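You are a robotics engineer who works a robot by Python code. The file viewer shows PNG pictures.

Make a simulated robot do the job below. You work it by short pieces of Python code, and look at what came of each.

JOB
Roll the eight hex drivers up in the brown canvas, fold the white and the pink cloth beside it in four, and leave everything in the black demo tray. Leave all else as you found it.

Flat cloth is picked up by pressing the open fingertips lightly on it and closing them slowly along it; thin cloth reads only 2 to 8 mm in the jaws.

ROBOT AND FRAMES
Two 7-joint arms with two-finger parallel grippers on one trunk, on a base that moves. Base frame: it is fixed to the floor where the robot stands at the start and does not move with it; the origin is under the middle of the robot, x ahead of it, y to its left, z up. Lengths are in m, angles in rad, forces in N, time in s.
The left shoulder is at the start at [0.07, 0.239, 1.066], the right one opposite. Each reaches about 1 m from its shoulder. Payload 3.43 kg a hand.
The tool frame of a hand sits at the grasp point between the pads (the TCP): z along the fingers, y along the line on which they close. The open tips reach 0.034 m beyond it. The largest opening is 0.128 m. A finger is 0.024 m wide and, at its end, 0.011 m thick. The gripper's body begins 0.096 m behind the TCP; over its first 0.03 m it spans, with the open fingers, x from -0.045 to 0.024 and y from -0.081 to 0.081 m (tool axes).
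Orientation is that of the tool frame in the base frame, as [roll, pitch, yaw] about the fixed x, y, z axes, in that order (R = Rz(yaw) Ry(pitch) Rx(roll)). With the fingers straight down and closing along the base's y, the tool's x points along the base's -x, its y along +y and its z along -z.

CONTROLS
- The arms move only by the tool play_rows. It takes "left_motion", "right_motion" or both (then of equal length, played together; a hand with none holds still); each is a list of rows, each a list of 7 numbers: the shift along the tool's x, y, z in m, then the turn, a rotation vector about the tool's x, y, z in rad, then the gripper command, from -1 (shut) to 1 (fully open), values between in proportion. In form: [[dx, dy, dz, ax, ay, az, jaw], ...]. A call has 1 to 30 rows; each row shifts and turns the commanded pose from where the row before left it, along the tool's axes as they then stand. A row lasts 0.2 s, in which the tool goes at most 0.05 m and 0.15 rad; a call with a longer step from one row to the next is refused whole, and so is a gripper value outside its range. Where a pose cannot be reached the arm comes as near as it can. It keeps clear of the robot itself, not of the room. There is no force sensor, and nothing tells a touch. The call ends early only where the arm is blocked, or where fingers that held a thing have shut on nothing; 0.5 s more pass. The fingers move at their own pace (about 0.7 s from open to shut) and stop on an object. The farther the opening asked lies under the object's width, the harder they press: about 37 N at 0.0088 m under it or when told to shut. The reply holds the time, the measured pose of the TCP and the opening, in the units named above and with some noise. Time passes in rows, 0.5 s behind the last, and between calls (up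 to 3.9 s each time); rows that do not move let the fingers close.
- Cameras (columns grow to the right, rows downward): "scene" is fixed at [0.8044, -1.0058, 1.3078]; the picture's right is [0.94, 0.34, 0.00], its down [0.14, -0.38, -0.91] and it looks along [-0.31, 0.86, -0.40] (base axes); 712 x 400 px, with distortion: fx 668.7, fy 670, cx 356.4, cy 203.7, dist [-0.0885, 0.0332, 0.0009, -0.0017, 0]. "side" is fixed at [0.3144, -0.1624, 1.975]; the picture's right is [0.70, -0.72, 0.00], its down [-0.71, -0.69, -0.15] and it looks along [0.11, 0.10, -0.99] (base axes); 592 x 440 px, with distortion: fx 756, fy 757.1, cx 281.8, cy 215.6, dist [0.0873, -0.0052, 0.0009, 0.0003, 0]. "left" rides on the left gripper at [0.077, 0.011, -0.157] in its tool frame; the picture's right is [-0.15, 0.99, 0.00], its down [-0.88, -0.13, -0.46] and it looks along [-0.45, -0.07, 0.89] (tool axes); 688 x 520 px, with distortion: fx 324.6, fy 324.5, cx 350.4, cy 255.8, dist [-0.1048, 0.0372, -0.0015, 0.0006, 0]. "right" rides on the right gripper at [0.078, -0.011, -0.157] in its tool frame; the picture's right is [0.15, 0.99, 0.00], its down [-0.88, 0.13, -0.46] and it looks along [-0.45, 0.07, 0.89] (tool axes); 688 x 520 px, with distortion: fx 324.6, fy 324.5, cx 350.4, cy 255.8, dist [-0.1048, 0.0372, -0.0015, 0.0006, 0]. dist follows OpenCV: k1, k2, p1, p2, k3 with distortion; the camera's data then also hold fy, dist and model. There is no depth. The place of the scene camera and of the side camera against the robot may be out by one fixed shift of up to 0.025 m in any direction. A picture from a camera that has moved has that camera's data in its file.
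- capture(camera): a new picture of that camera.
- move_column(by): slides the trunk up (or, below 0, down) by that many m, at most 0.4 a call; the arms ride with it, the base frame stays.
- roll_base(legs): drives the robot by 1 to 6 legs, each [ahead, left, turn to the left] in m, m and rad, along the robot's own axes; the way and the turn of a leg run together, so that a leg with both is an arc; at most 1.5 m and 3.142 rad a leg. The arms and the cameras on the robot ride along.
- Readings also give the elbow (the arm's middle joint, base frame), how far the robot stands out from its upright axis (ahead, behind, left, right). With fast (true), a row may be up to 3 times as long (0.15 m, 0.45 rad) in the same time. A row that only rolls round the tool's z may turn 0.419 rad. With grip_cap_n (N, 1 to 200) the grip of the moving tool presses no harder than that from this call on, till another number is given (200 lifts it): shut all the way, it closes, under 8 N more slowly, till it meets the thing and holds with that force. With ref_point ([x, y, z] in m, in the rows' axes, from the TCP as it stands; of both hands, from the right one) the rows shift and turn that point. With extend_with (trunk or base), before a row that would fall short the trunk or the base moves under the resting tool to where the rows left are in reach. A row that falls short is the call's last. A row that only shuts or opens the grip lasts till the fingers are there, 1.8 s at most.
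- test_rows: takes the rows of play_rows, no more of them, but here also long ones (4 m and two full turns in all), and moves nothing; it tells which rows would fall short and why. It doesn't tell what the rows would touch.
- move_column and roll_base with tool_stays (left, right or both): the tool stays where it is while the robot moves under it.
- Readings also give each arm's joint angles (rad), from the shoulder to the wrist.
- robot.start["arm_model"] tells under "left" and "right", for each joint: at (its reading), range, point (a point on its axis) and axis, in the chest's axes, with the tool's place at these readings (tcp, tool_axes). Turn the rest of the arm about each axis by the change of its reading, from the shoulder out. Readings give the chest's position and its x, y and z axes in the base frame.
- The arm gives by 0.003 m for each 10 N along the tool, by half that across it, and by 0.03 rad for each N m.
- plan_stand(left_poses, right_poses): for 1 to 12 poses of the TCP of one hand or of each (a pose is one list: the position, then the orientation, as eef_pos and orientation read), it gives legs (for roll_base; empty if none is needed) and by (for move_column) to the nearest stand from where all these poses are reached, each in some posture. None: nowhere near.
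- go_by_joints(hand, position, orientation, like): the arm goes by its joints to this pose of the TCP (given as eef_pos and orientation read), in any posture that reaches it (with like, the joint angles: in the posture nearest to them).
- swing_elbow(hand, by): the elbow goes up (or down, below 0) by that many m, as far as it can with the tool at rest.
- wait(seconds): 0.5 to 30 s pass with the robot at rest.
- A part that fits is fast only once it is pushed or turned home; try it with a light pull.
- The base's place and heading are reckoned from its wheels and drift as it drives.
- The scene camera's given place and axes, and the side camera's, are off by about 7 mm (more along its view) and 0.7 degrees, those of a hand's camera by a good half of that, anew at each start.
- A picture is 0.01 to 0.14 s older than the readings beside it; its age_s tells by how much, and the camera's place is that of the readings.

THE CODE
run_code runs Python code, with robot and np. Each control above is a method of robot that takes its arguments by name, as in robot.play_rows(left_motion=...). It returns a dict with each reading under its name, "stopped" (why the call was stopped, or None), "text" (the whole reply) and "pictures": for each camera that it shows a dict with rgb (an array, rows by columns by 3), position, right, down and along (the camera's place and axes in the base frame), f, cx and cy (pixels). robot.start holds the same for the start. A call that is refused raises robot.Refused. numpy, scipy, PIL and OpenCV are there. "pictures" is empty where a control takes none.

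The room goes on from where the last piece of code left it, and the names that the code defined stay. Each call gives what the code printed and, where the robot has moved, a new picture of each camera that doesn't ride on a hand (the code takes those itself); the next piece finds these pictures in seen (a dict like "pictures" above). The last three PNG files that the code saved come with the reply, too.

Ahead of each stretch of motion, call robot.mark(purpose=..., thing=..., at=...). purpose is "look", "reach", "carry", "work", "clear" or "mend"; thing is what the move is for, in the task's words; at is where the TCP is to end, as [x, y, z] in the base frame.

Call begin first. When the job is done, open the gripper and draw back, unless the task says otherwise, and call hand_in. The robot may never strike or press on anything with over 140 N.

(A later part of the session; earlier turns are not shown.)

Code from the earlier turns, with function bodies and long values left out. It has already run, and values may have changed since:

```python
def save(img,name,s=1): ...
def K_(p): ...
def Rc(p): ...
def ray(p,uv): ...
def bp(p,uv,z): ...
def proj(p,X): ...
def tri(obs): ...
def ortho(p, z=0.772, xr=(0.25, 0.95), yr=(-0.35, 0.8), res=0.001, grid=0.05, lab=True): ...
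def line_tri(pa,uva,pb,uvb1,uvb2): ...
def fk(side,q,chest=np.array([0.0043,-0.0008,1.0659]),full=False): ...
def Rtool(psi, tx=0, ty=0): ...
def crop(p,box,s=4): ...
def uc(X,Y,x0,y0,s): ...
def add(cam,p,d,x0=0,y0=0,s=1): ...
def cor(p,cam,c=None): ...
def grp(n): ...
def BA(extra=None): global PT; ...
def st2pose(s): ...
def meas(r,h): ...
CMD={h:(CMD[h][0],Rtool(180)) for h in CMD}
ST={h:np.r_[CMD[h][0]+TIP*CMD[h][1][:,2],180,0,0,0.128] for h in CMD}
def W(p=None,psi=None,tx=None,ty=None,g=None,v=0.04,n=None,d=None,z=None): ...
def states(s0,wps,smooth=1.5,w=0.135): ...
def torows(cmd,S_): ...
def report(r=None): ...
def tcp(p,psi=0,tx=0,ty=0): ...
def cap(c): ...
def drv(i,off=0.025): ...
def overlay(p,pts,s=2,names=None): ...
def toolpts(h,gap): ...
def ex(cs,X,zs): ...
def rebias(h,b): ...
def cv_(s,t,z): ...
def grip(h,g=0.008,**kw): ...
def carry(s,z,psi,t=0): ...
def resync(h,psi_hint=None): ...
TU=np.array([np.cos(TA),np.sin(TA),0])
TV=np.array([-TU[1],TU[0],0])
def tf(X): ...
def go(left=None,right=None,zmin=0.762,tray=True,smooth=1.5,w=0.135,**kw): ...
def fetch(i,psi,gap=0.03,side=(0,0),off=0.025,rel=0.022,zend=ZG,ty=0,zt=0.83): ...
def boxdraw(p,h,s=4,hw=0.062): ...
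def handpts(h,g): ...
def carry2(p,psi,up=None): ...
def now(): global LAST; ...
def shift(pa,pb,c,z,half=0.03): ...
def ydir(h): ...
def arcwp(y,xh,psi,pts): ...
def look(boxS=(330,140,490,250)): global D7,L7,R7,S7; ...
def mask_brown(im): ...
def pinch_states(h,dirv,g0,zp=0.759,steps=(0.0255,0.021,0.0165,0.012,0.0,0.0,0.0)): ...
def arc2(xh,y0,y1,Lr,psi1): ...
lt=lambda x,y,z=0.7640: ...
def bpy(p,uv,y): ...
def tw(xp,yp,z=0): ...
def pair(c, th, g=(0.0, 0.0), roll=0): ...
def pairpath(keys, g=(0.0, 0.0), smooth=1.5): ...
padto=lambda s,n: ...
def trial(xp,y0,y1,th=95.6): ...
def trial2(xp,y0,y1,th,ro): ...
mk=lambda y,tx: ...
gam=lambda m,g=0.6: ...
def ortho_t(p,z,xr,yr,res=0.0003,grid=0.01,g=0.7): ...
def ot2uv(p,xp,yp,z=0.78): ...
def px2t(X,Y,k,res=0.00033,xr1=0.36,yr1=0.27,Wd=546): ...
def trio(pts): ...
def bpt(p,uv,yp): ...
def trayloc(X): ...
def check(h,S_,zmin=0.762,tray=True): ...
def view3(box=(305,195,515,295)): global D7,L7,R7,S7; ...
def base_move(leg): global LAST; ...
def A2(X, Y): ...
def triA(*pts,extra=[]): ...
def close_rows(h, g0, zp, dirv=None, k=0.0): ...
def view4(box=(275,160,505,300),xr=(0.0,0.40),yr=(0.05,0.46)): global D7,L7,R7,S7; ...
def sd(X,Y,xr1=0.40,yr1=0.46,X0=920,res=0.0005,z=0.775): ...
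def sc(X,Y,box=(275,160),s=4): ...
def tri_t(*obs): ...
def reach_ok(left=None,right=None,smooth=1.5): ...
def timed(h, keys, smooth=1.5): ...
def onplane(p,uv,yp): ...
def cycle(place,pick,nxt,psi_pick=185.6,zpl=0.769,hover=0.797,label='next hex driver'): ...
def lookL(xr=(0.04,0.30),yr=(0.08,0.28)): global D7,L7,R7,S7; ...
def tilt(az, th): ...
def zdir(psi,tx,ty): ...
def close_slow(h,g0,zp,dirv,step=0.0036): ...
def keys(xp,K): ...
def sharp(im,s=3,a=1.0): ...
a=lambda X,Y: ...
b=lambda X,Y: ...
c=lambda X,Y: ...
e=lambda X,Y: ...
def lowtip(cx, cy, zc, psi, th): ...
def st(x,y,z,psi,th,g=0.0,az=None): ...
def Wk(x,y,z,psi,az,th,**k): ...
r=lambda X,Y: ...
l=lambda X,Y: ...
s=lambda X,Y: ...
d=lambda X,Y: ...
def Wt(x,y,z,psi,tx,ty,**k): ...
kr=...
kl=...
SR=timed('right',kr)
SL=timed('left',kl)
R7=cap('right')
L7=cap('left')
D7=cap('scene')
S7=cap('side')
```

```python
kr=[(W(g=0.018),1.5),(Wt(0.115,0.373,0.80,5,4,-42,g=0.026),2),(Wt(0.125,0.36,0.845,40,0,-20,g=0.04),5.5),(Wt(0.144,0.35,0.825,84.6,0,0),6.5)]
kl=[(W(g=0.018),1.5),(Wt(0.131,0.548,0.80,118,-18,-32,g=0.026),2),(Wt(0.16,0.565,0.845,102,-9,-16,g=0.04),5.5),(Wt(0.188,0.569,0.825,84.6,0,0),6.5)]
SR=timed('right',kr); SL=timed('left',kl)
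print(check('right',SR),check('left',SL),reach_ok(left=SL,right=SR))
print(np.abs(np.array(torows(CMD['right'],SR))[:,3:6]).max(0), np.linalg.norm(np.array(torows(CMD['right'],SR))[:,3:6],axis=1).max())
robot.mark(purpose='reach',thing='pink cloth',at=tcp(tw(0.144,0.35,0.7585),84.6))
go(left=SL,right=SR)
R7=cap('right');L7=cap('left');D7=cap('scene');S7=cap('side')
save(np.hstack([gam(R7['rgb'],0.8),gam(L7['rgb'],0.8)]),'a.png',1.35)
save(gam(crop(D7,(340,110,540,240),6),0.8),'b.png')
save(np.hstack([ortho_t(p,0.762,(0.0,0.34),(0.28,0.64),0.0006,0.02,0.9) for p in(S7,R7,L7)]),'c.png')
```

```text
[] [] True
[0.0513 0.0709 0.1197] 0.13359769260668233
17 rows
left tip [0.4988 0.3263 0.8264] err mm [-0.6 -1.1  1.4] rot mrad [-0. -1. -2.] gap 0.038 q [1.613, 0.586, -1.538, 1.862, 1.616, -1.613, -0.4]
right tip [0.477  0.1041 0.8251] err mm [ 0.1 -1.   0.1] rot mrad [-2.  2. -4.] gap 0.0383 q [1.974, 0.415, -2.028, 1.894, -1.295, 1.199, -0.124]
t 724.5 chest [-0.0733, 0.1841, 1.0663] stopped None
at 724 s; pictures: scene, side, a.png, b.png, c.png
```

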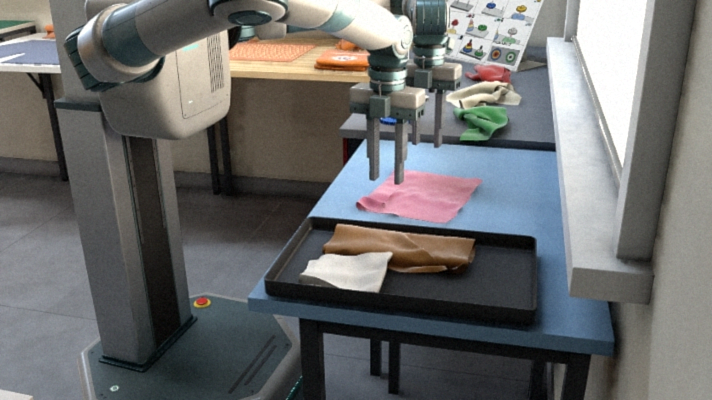

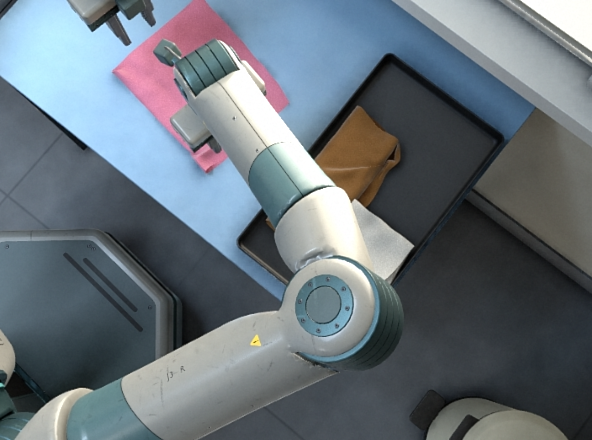

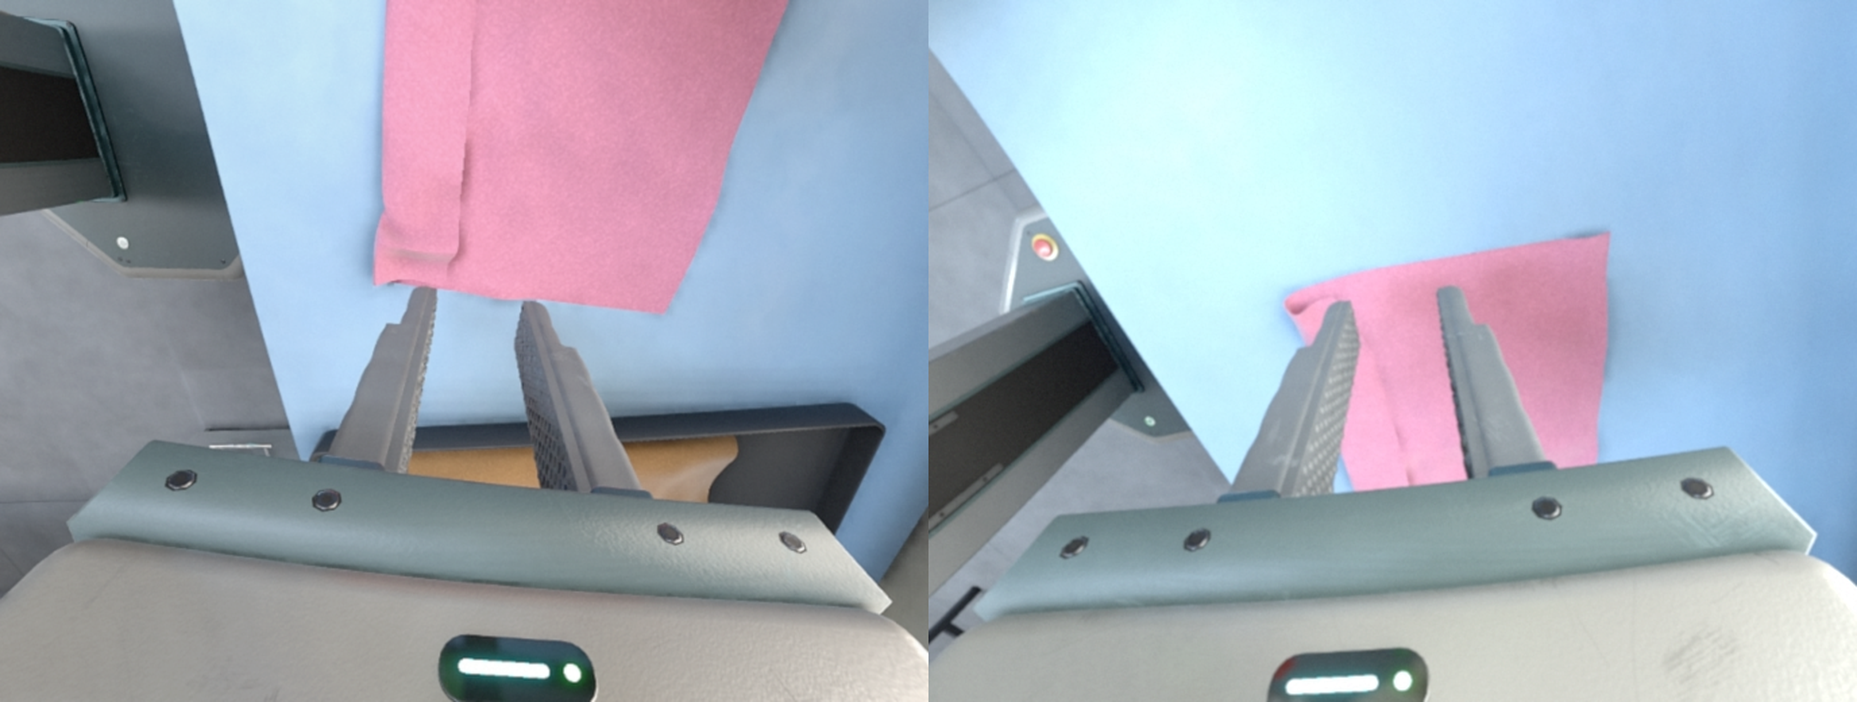

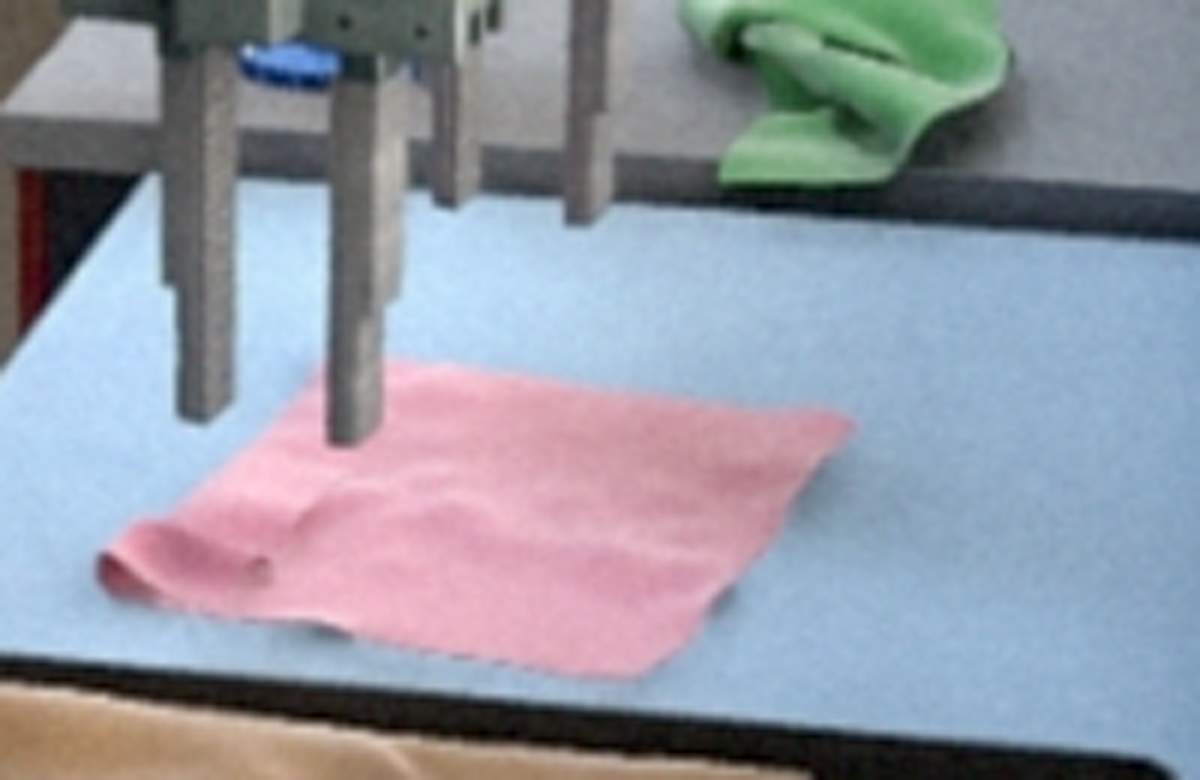

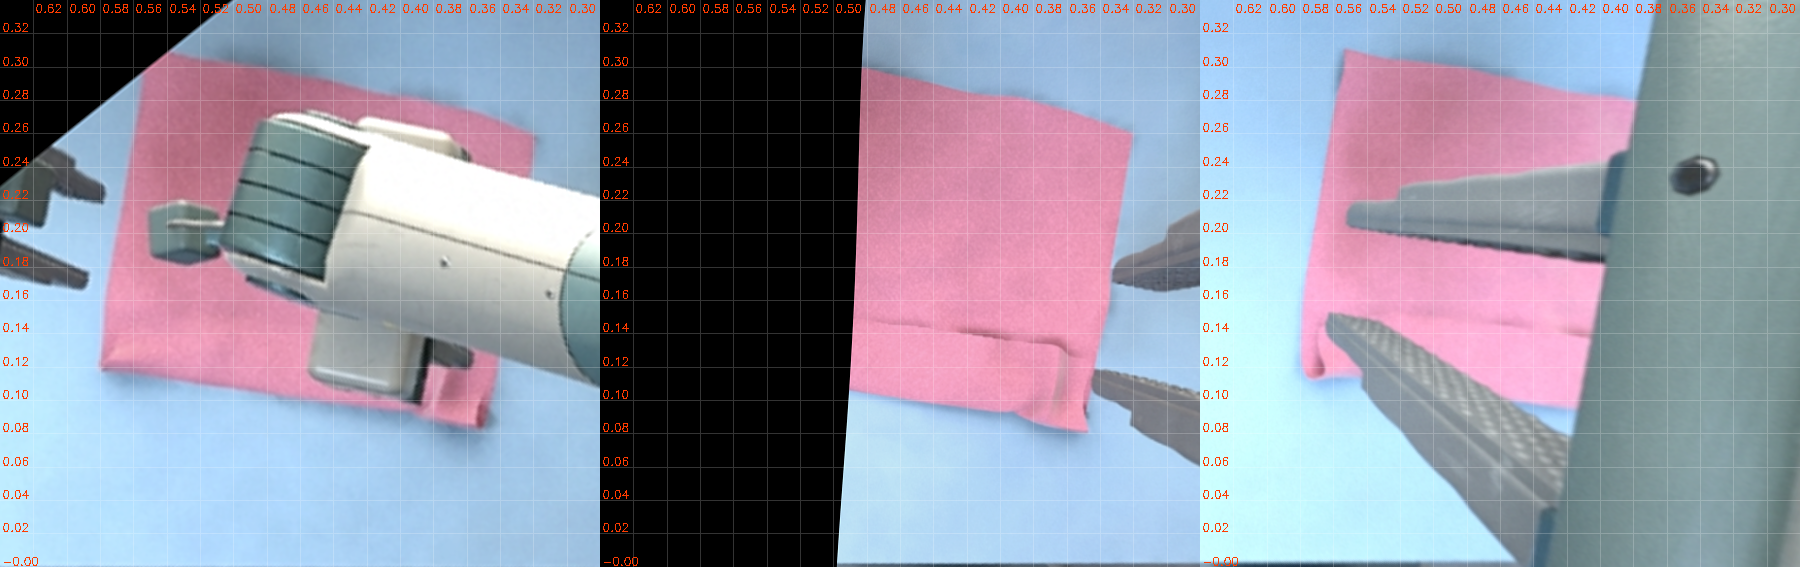

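```python
def sharp2(im): return sharp(im,10,1.2)
save(np.hstack([sharp2(ortho_t(R7,0.762,(0.05,0.28),(0.30,0.46),0.00022,0.01,1.3)),sharp2(ortho_t(L7,0.762,(0.09,0.32),(0.46,0.62),0.00022,0.01,1.3))]),'a.png')
save(np.hstack([sharp(crop(R7,(260,130,420,240),6),8),sharp(crop(L7,(250,170,410,280),6),8)]),'b.png')
```

```text
at 724 s; pictures: a.png, b.png
```

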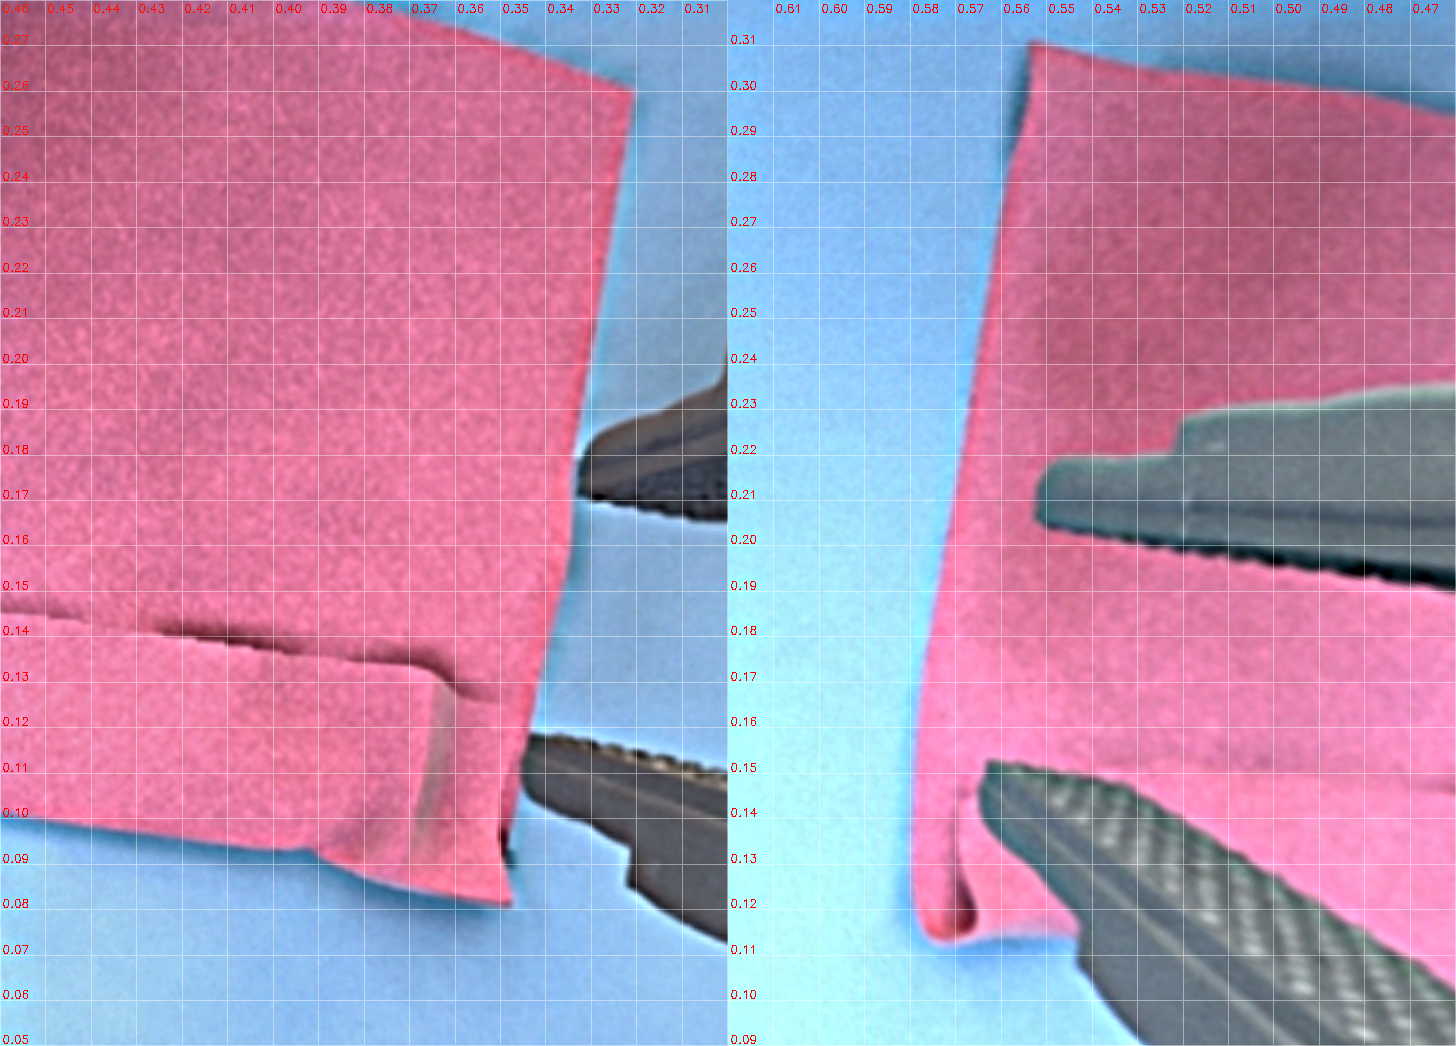

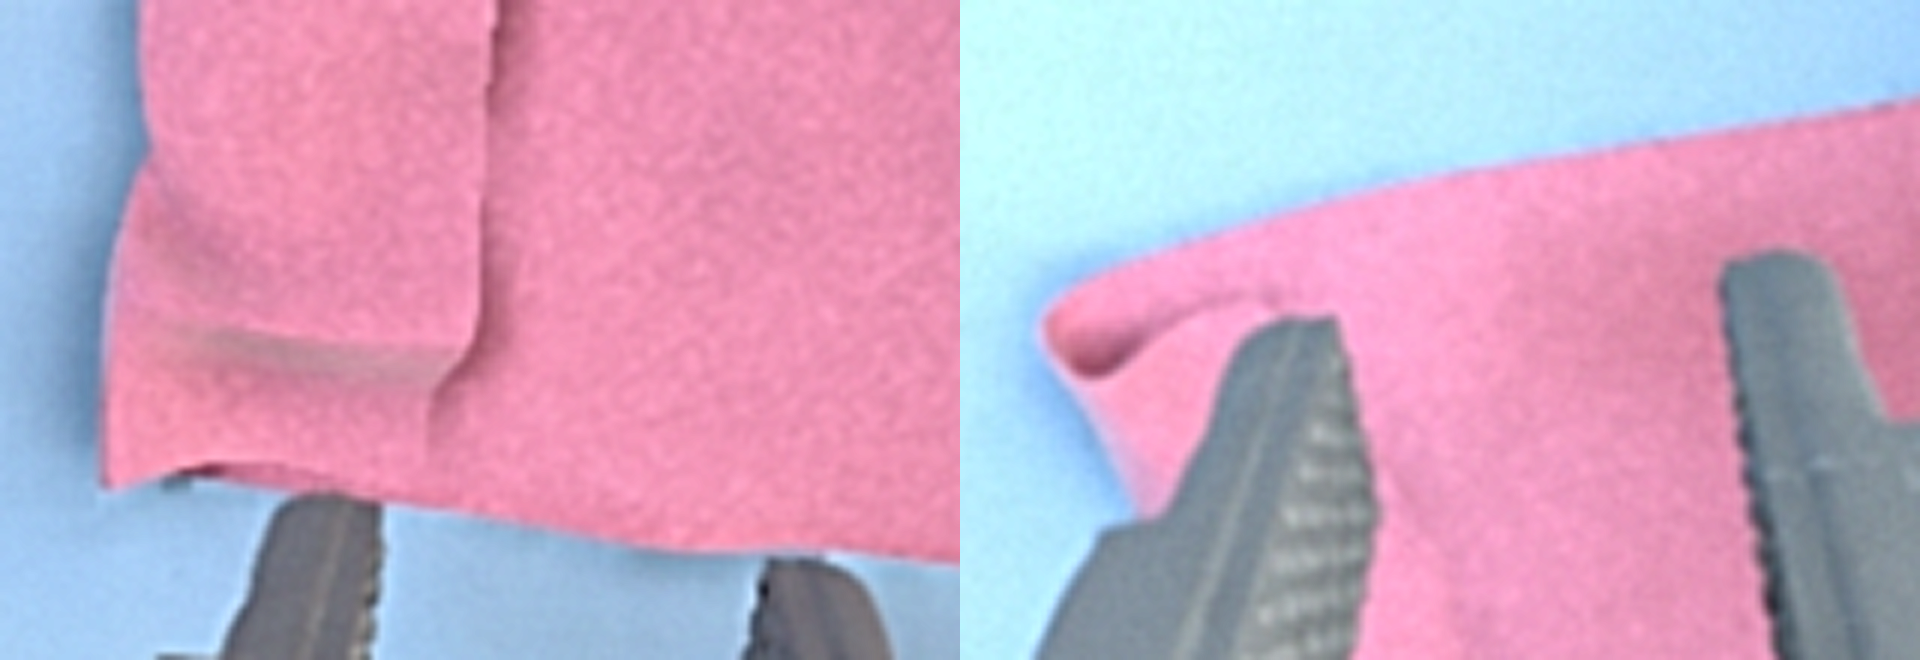

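```python
eu=np.array([0.987,-0.16]); ev=np.array([0.16,0.987])   # along the side edges, and across
mR=np.array([0.141,0.340])+0.008*ev; mL=np.array([0.1915,0.573])-0.008*ev
PS=95.6-9.2
wl=[W(p=tw(*mL,0.768),psi=PS,n=2.5),W(z=0.759,n=1.5)]
wr=[W(p=tw(*(mR+0.004*ev),0.769),psi=PS,n=2.5),W(z=0.7595,n=1.5)]
robot.mark(purpose='work',thing='pink cloth',at=tcp(tw(*mR,0.7595),PS))
SR=states(ST['right'],wr); SL=states(ST['left'],wl)
# spread: far finger stays, near finger strokes the flap back
eub=eu[0]*TU+eu[1]*TV; ex=[]
for g_ in np.linspace(0.04,0.096,7)[1:]:
    s=SR[-1].copy(); s[6]=g_; s[:3]-=eub*(g_-0.04)/2; ex.append(s)
SR=np.vstack([SR,ex]); print(reach_ok(left=SL,right=SR))
go(left=SL,right=SR,zmin=0.758)
R7=cap('right');L7=cap('left');D7=cap('scene');S7=cap('side')
save(np.hstack([gam(R7['rgb'],1.1),gam(L7['rgb'],1.1)]),'a.png',1.35)
save(gam(crop(D7,(320,110,520,240),6),0.8),'b.png')
```

```text
True
12 rows
left tip [0.5019 0.3227 0.7613] err mm [-0.2 -1.2  2.3] rot mrad [ 4. -2.  2.] gap 0.038 q [1.536, 0.574, -1.611, 1.847, 1.52, -1.524, -0.367]
right tip [0.4487 0.108  0.7617] err mm [ 1.  -0.8  2.2] rot mrad [ 3.  3. -7.] gap 0.0964 q [1.895, 0.4, -2.087, 1.979, -1.429, 1.103, -0.024]
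t 727.4 chest [-0.0737, 0.1841, 1.0664] stopped None
at 727 s; pictures: scene, side, a.png, b.png
```

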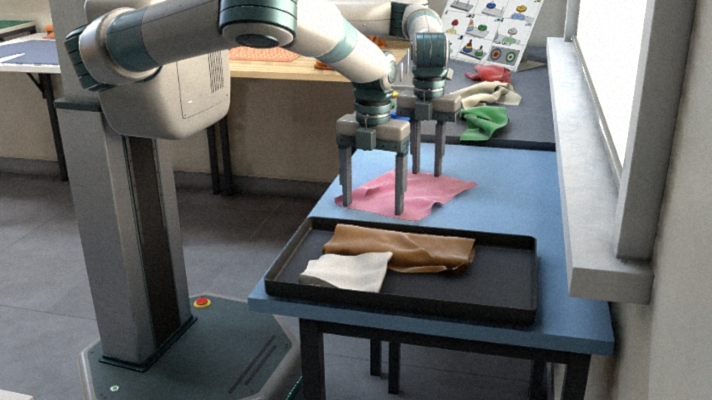

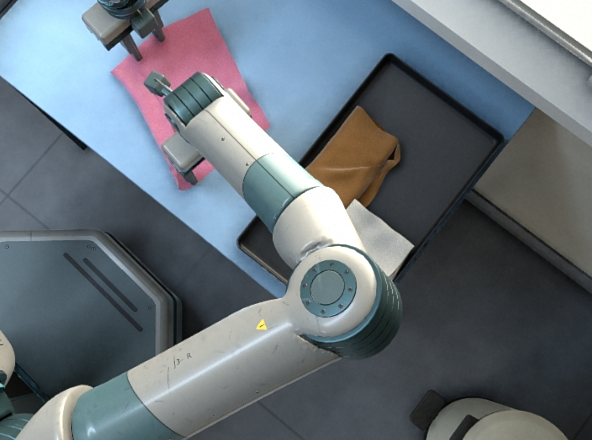

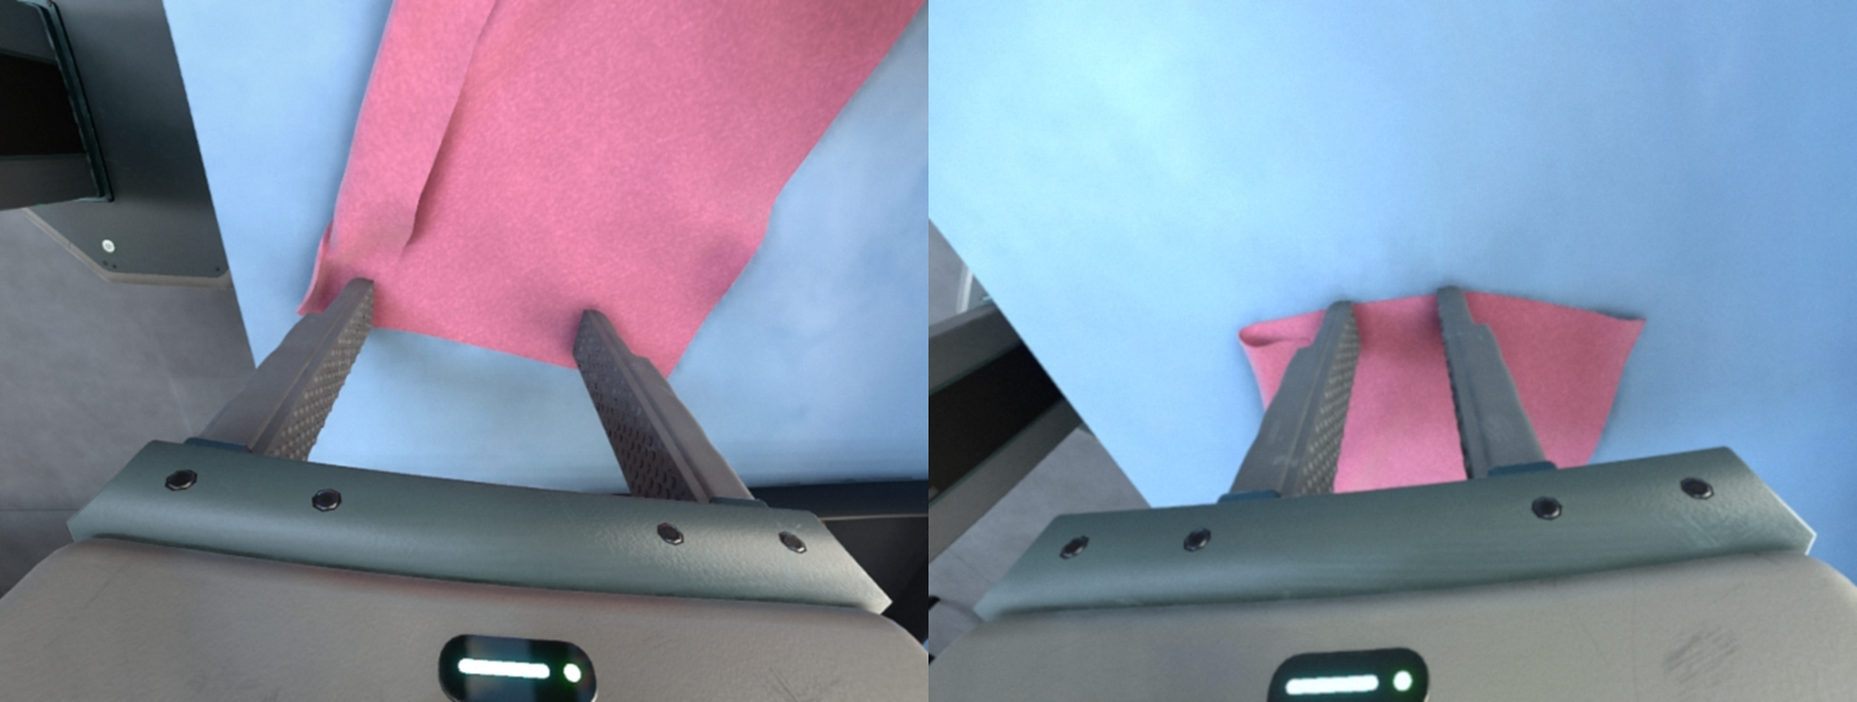

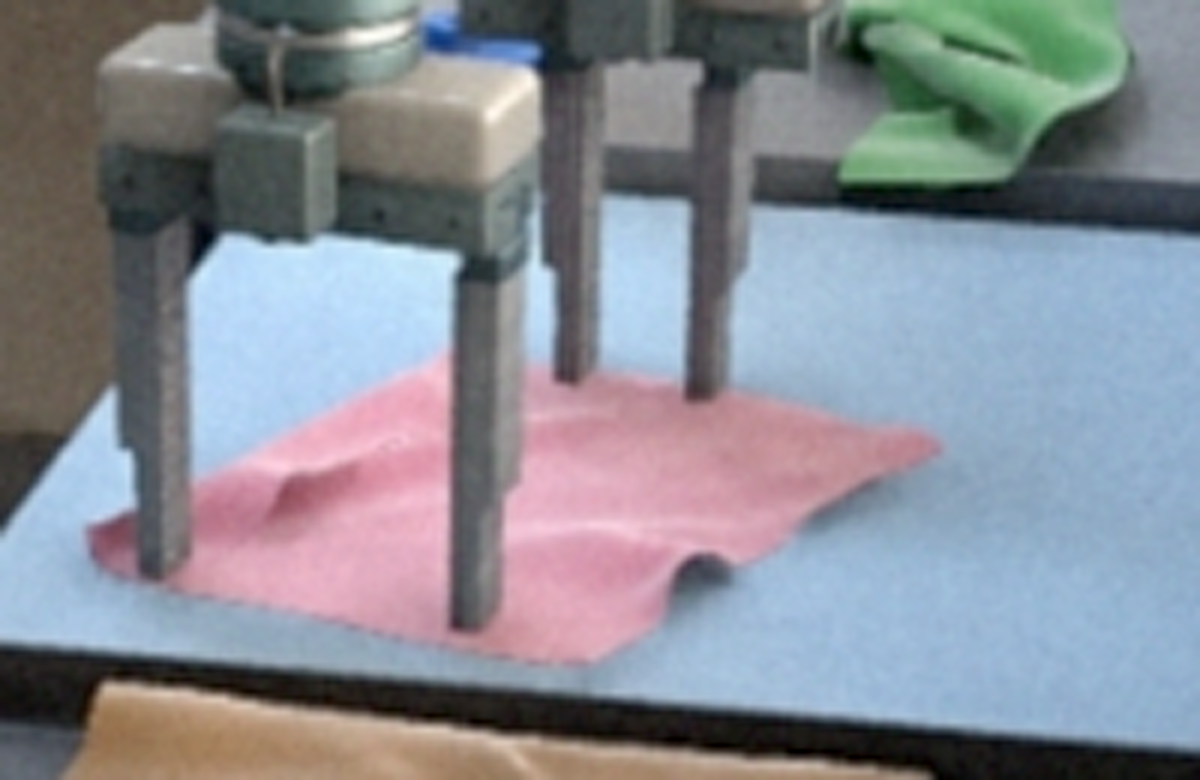

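```python
save(np.hstack([sharp2(ortho_t(R7,0.762,(0.0,0.26),(0.28,0.46),0.00026,0.01,1.3)),sharp2(ortho_t(L7,0.762,(0.07,0.33),(0.46,0.62),0.00026,0.01,1.3))]),'a.png')
save(ortho_t(S7,0.762,(0.0,0.34),(0.28,0.64),0.0004,0.02,0.9),'b.png')
save(sharp(crop(R7,(200,100,400,270),6),8),'c.png')
```

```text
at 727 s; pictures: a.png, b.png, c.png
```

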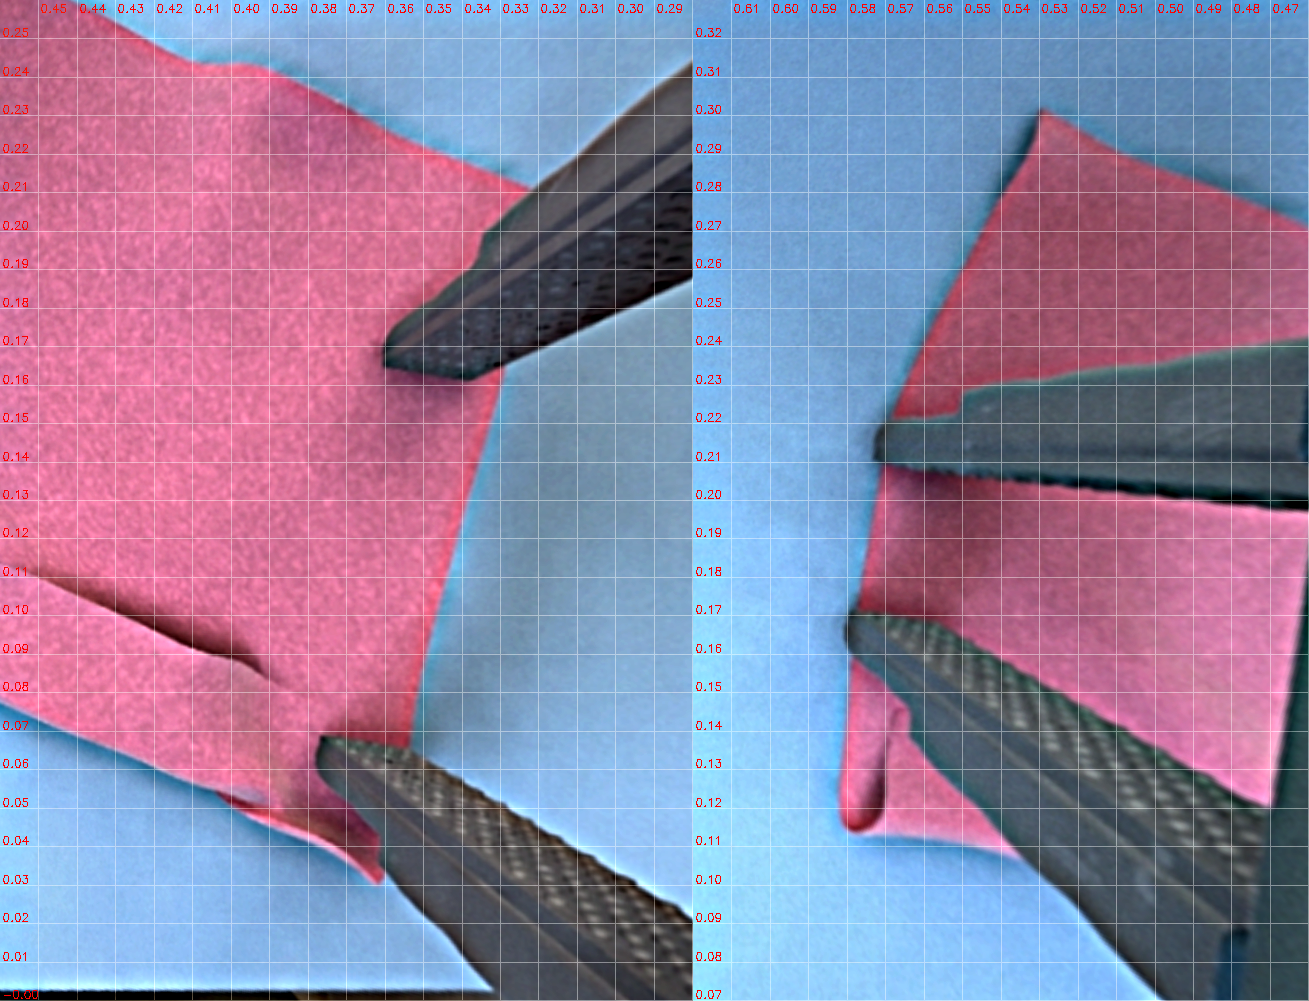

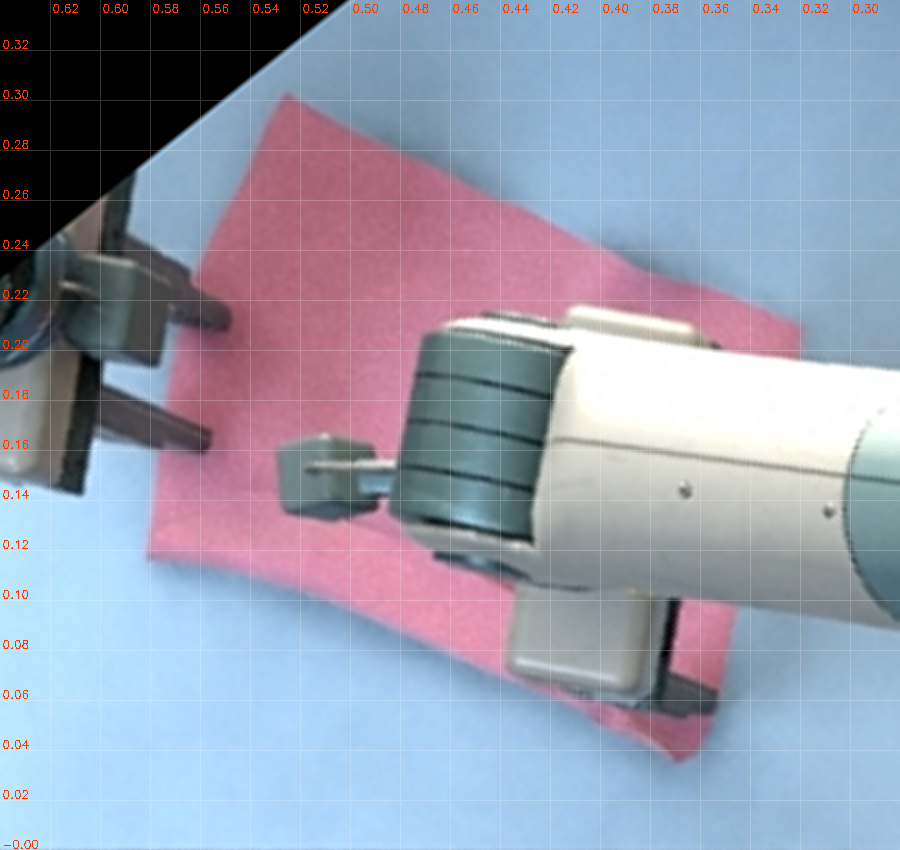

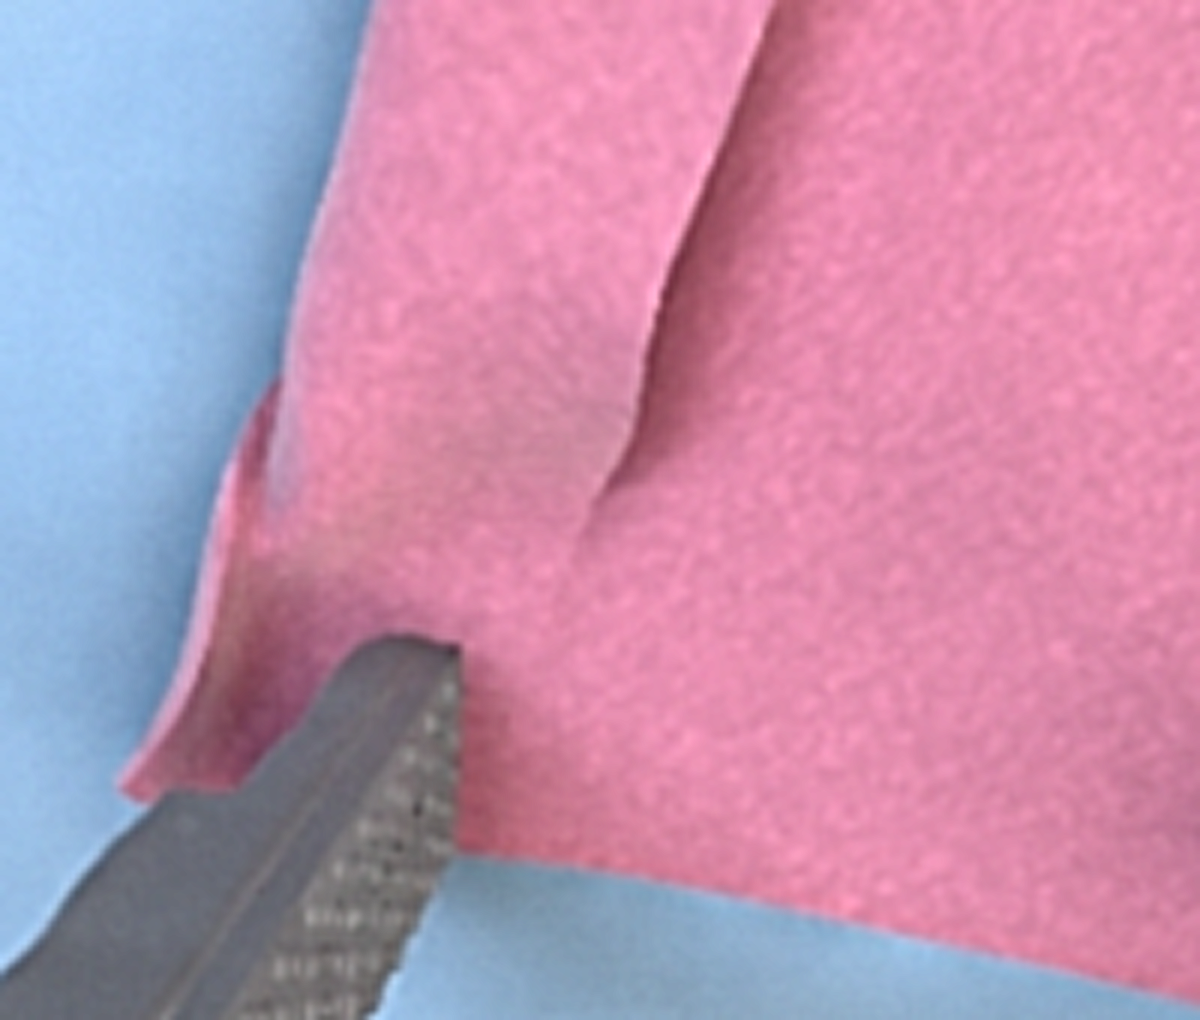

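```python
s0=ST['right'].copy(); s0[2]=0.7582; s0[5]=1.6
ex=[s0.copy(),s0.copy()]
for g_ in np.linspace(0.096,0.127,5)[1:]:
    s=s0.copy(); s[6]=g_; s[:3]-=eub*(g_-0.096)/2; ex.append(s)
ex=np.array(ex)
robot.mark(purpose='mend',thing='pink cloth',at=tcp(ex[-1,:3],PS))
go(right=ex,zmin=0.755)
R7=cap('right');D7=cap('scene')
save(sharp(crop(R7,(150,80,550,320),3),5),'a.png')
save(gam(crop(D7,(320,150,500,230),7),0.8),'b.png')
save(sharp2(ortho_t(R7,0.762,(-0.02,0.26),(0.28,0.50),0.0003,0.01,1.3)),'c.png')
```

```text
6 rows
left tip [0.5018 0.3228 0.7613] err mm [-0.3 -1.1  2.3] rot mrad [ 4. -2.  2.] gap 0.038 q [1.534, 0.574, -1.611, 1.847, 1.518, -1.524, -0.367]
right tip [0.4347 0.1092 0.7617] err mm [ 1.7 -0.4  3.5] rot mrad [  0. -21.   0.] gap 0.1271 q [1.897, 0.398, -2.086, 2.018, -1.442, 1.103, 0.009]
t 729.1 chest [-0.074, 0.1841, 1.0664] stopped None
at 729 s; pictures: scene, side, a.png, b.png, c.png
```

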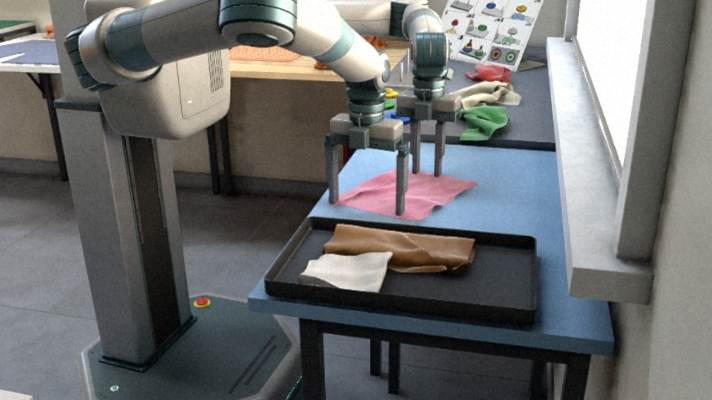

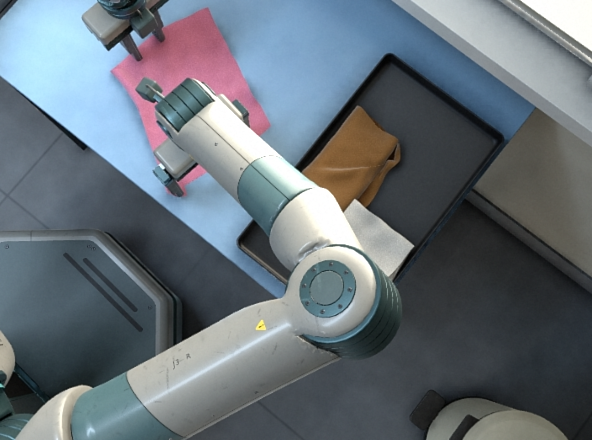

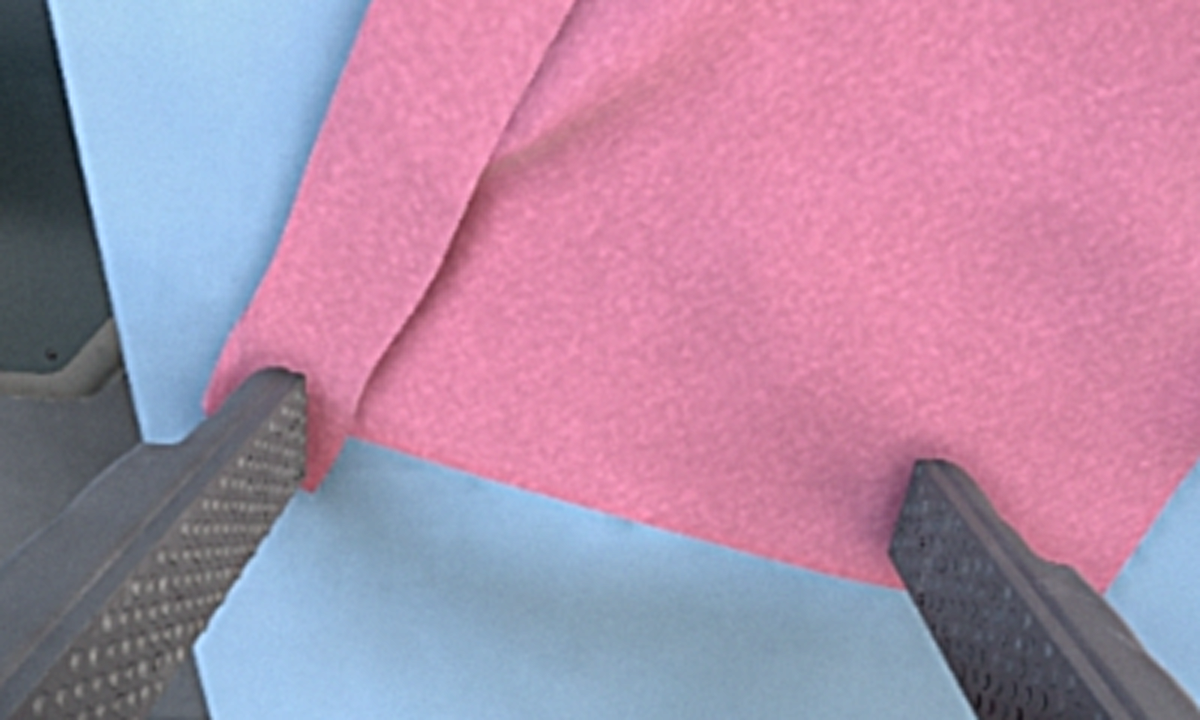

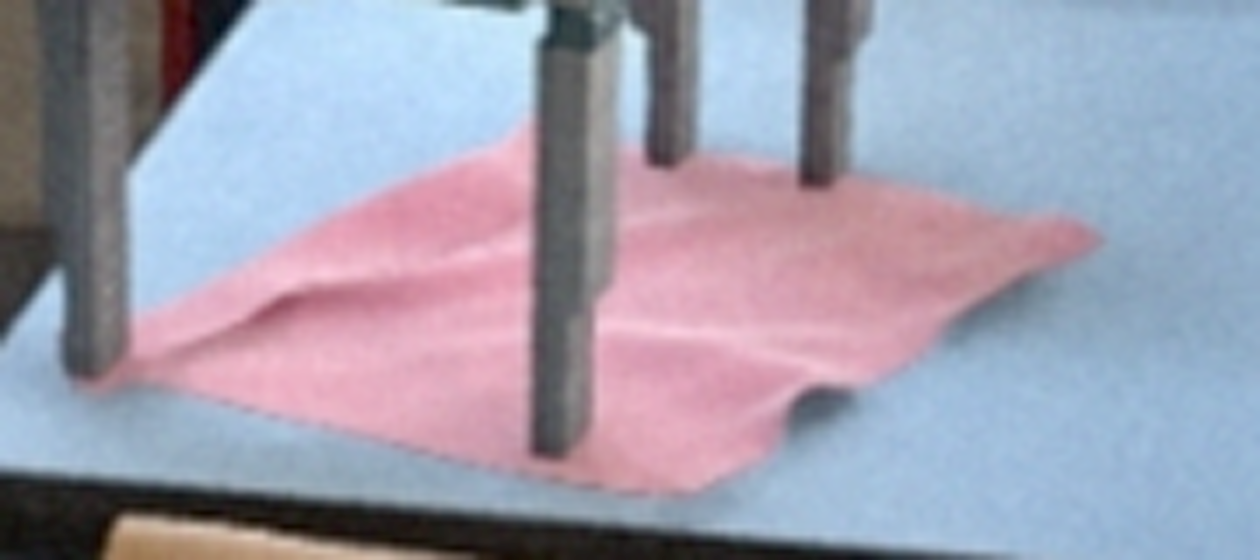

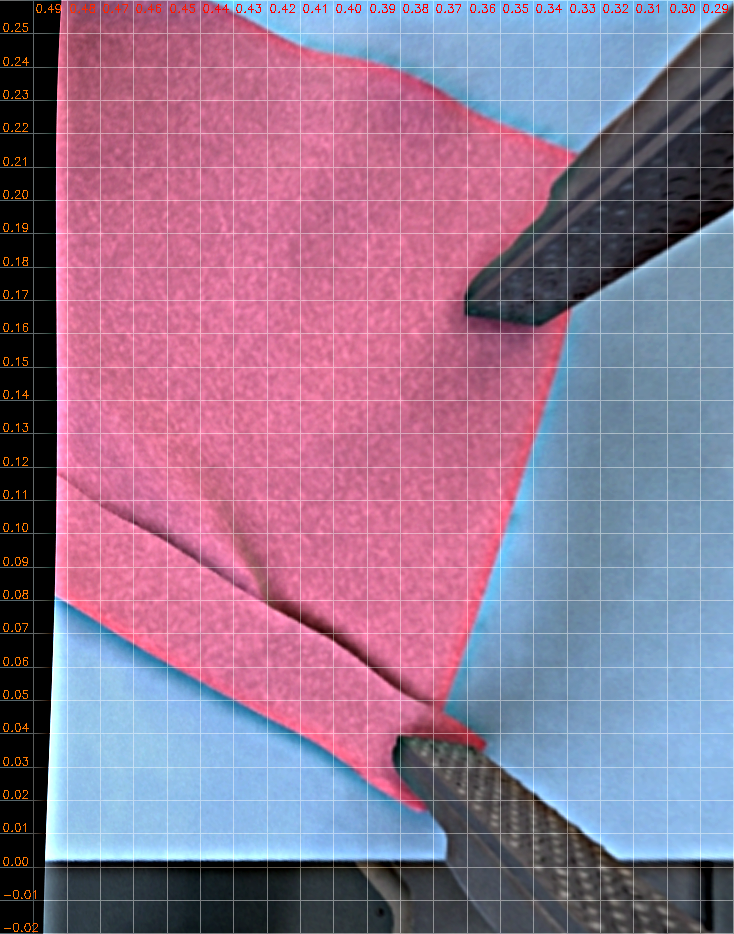

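```python
mR=np.array([0.0975,0.3586]); PSR=77.6
wr=[W(z=0.772,ty=0,n=1),W(n=0.5),W(p=tw(*mR,0.772),psi=PSR,g=0.04,n=3),W(n=1),W(z=0.7585,n=1.5)]
wl=[W(n=5),W(z=0.7585,n=1)]
robot.mark(purpose='reach',thing='pink cloth',at=tcp(tw(*mR,0.7585),PSR))
go(left=wl,right=wr,zmin=0.755,smooth=1.0)
R7=cap('right');L7=cap('left')
save(np.hstack([gam(R7['rgb'],1.1),gam(L7['rgb'],1.1)]),'a.png',1.35)
save(sharp2(ortho_t(R7,0.762,(-0.02,0.26),(0.28,0.50),0.0003,0.01,1.3)),'c.png')
```

```text
8 rows
left tip [0.5018 0.3227 0.7613] err mm [-0.3 -1.2  2.8] rot mrad [ 4. -2.  2.] gap 0.038 q [1.534, 0.574, -1.611, 1.847, 1.518, -1.524, -0.365]
right tip [0.4296 0.1086 0.7613] err mm [-0.2 -0.7  2.8] rot mrad [2. 1. 2.] gap 0.0403 q [1.909, 0.396, -2.101, 2.04, -1.452, 1.084, 0.185]
t 731.0 chest [-0.0738, 0.184, 1.067] stopped None
at 731 s; pictures: scene, side, a.png, c.png
```

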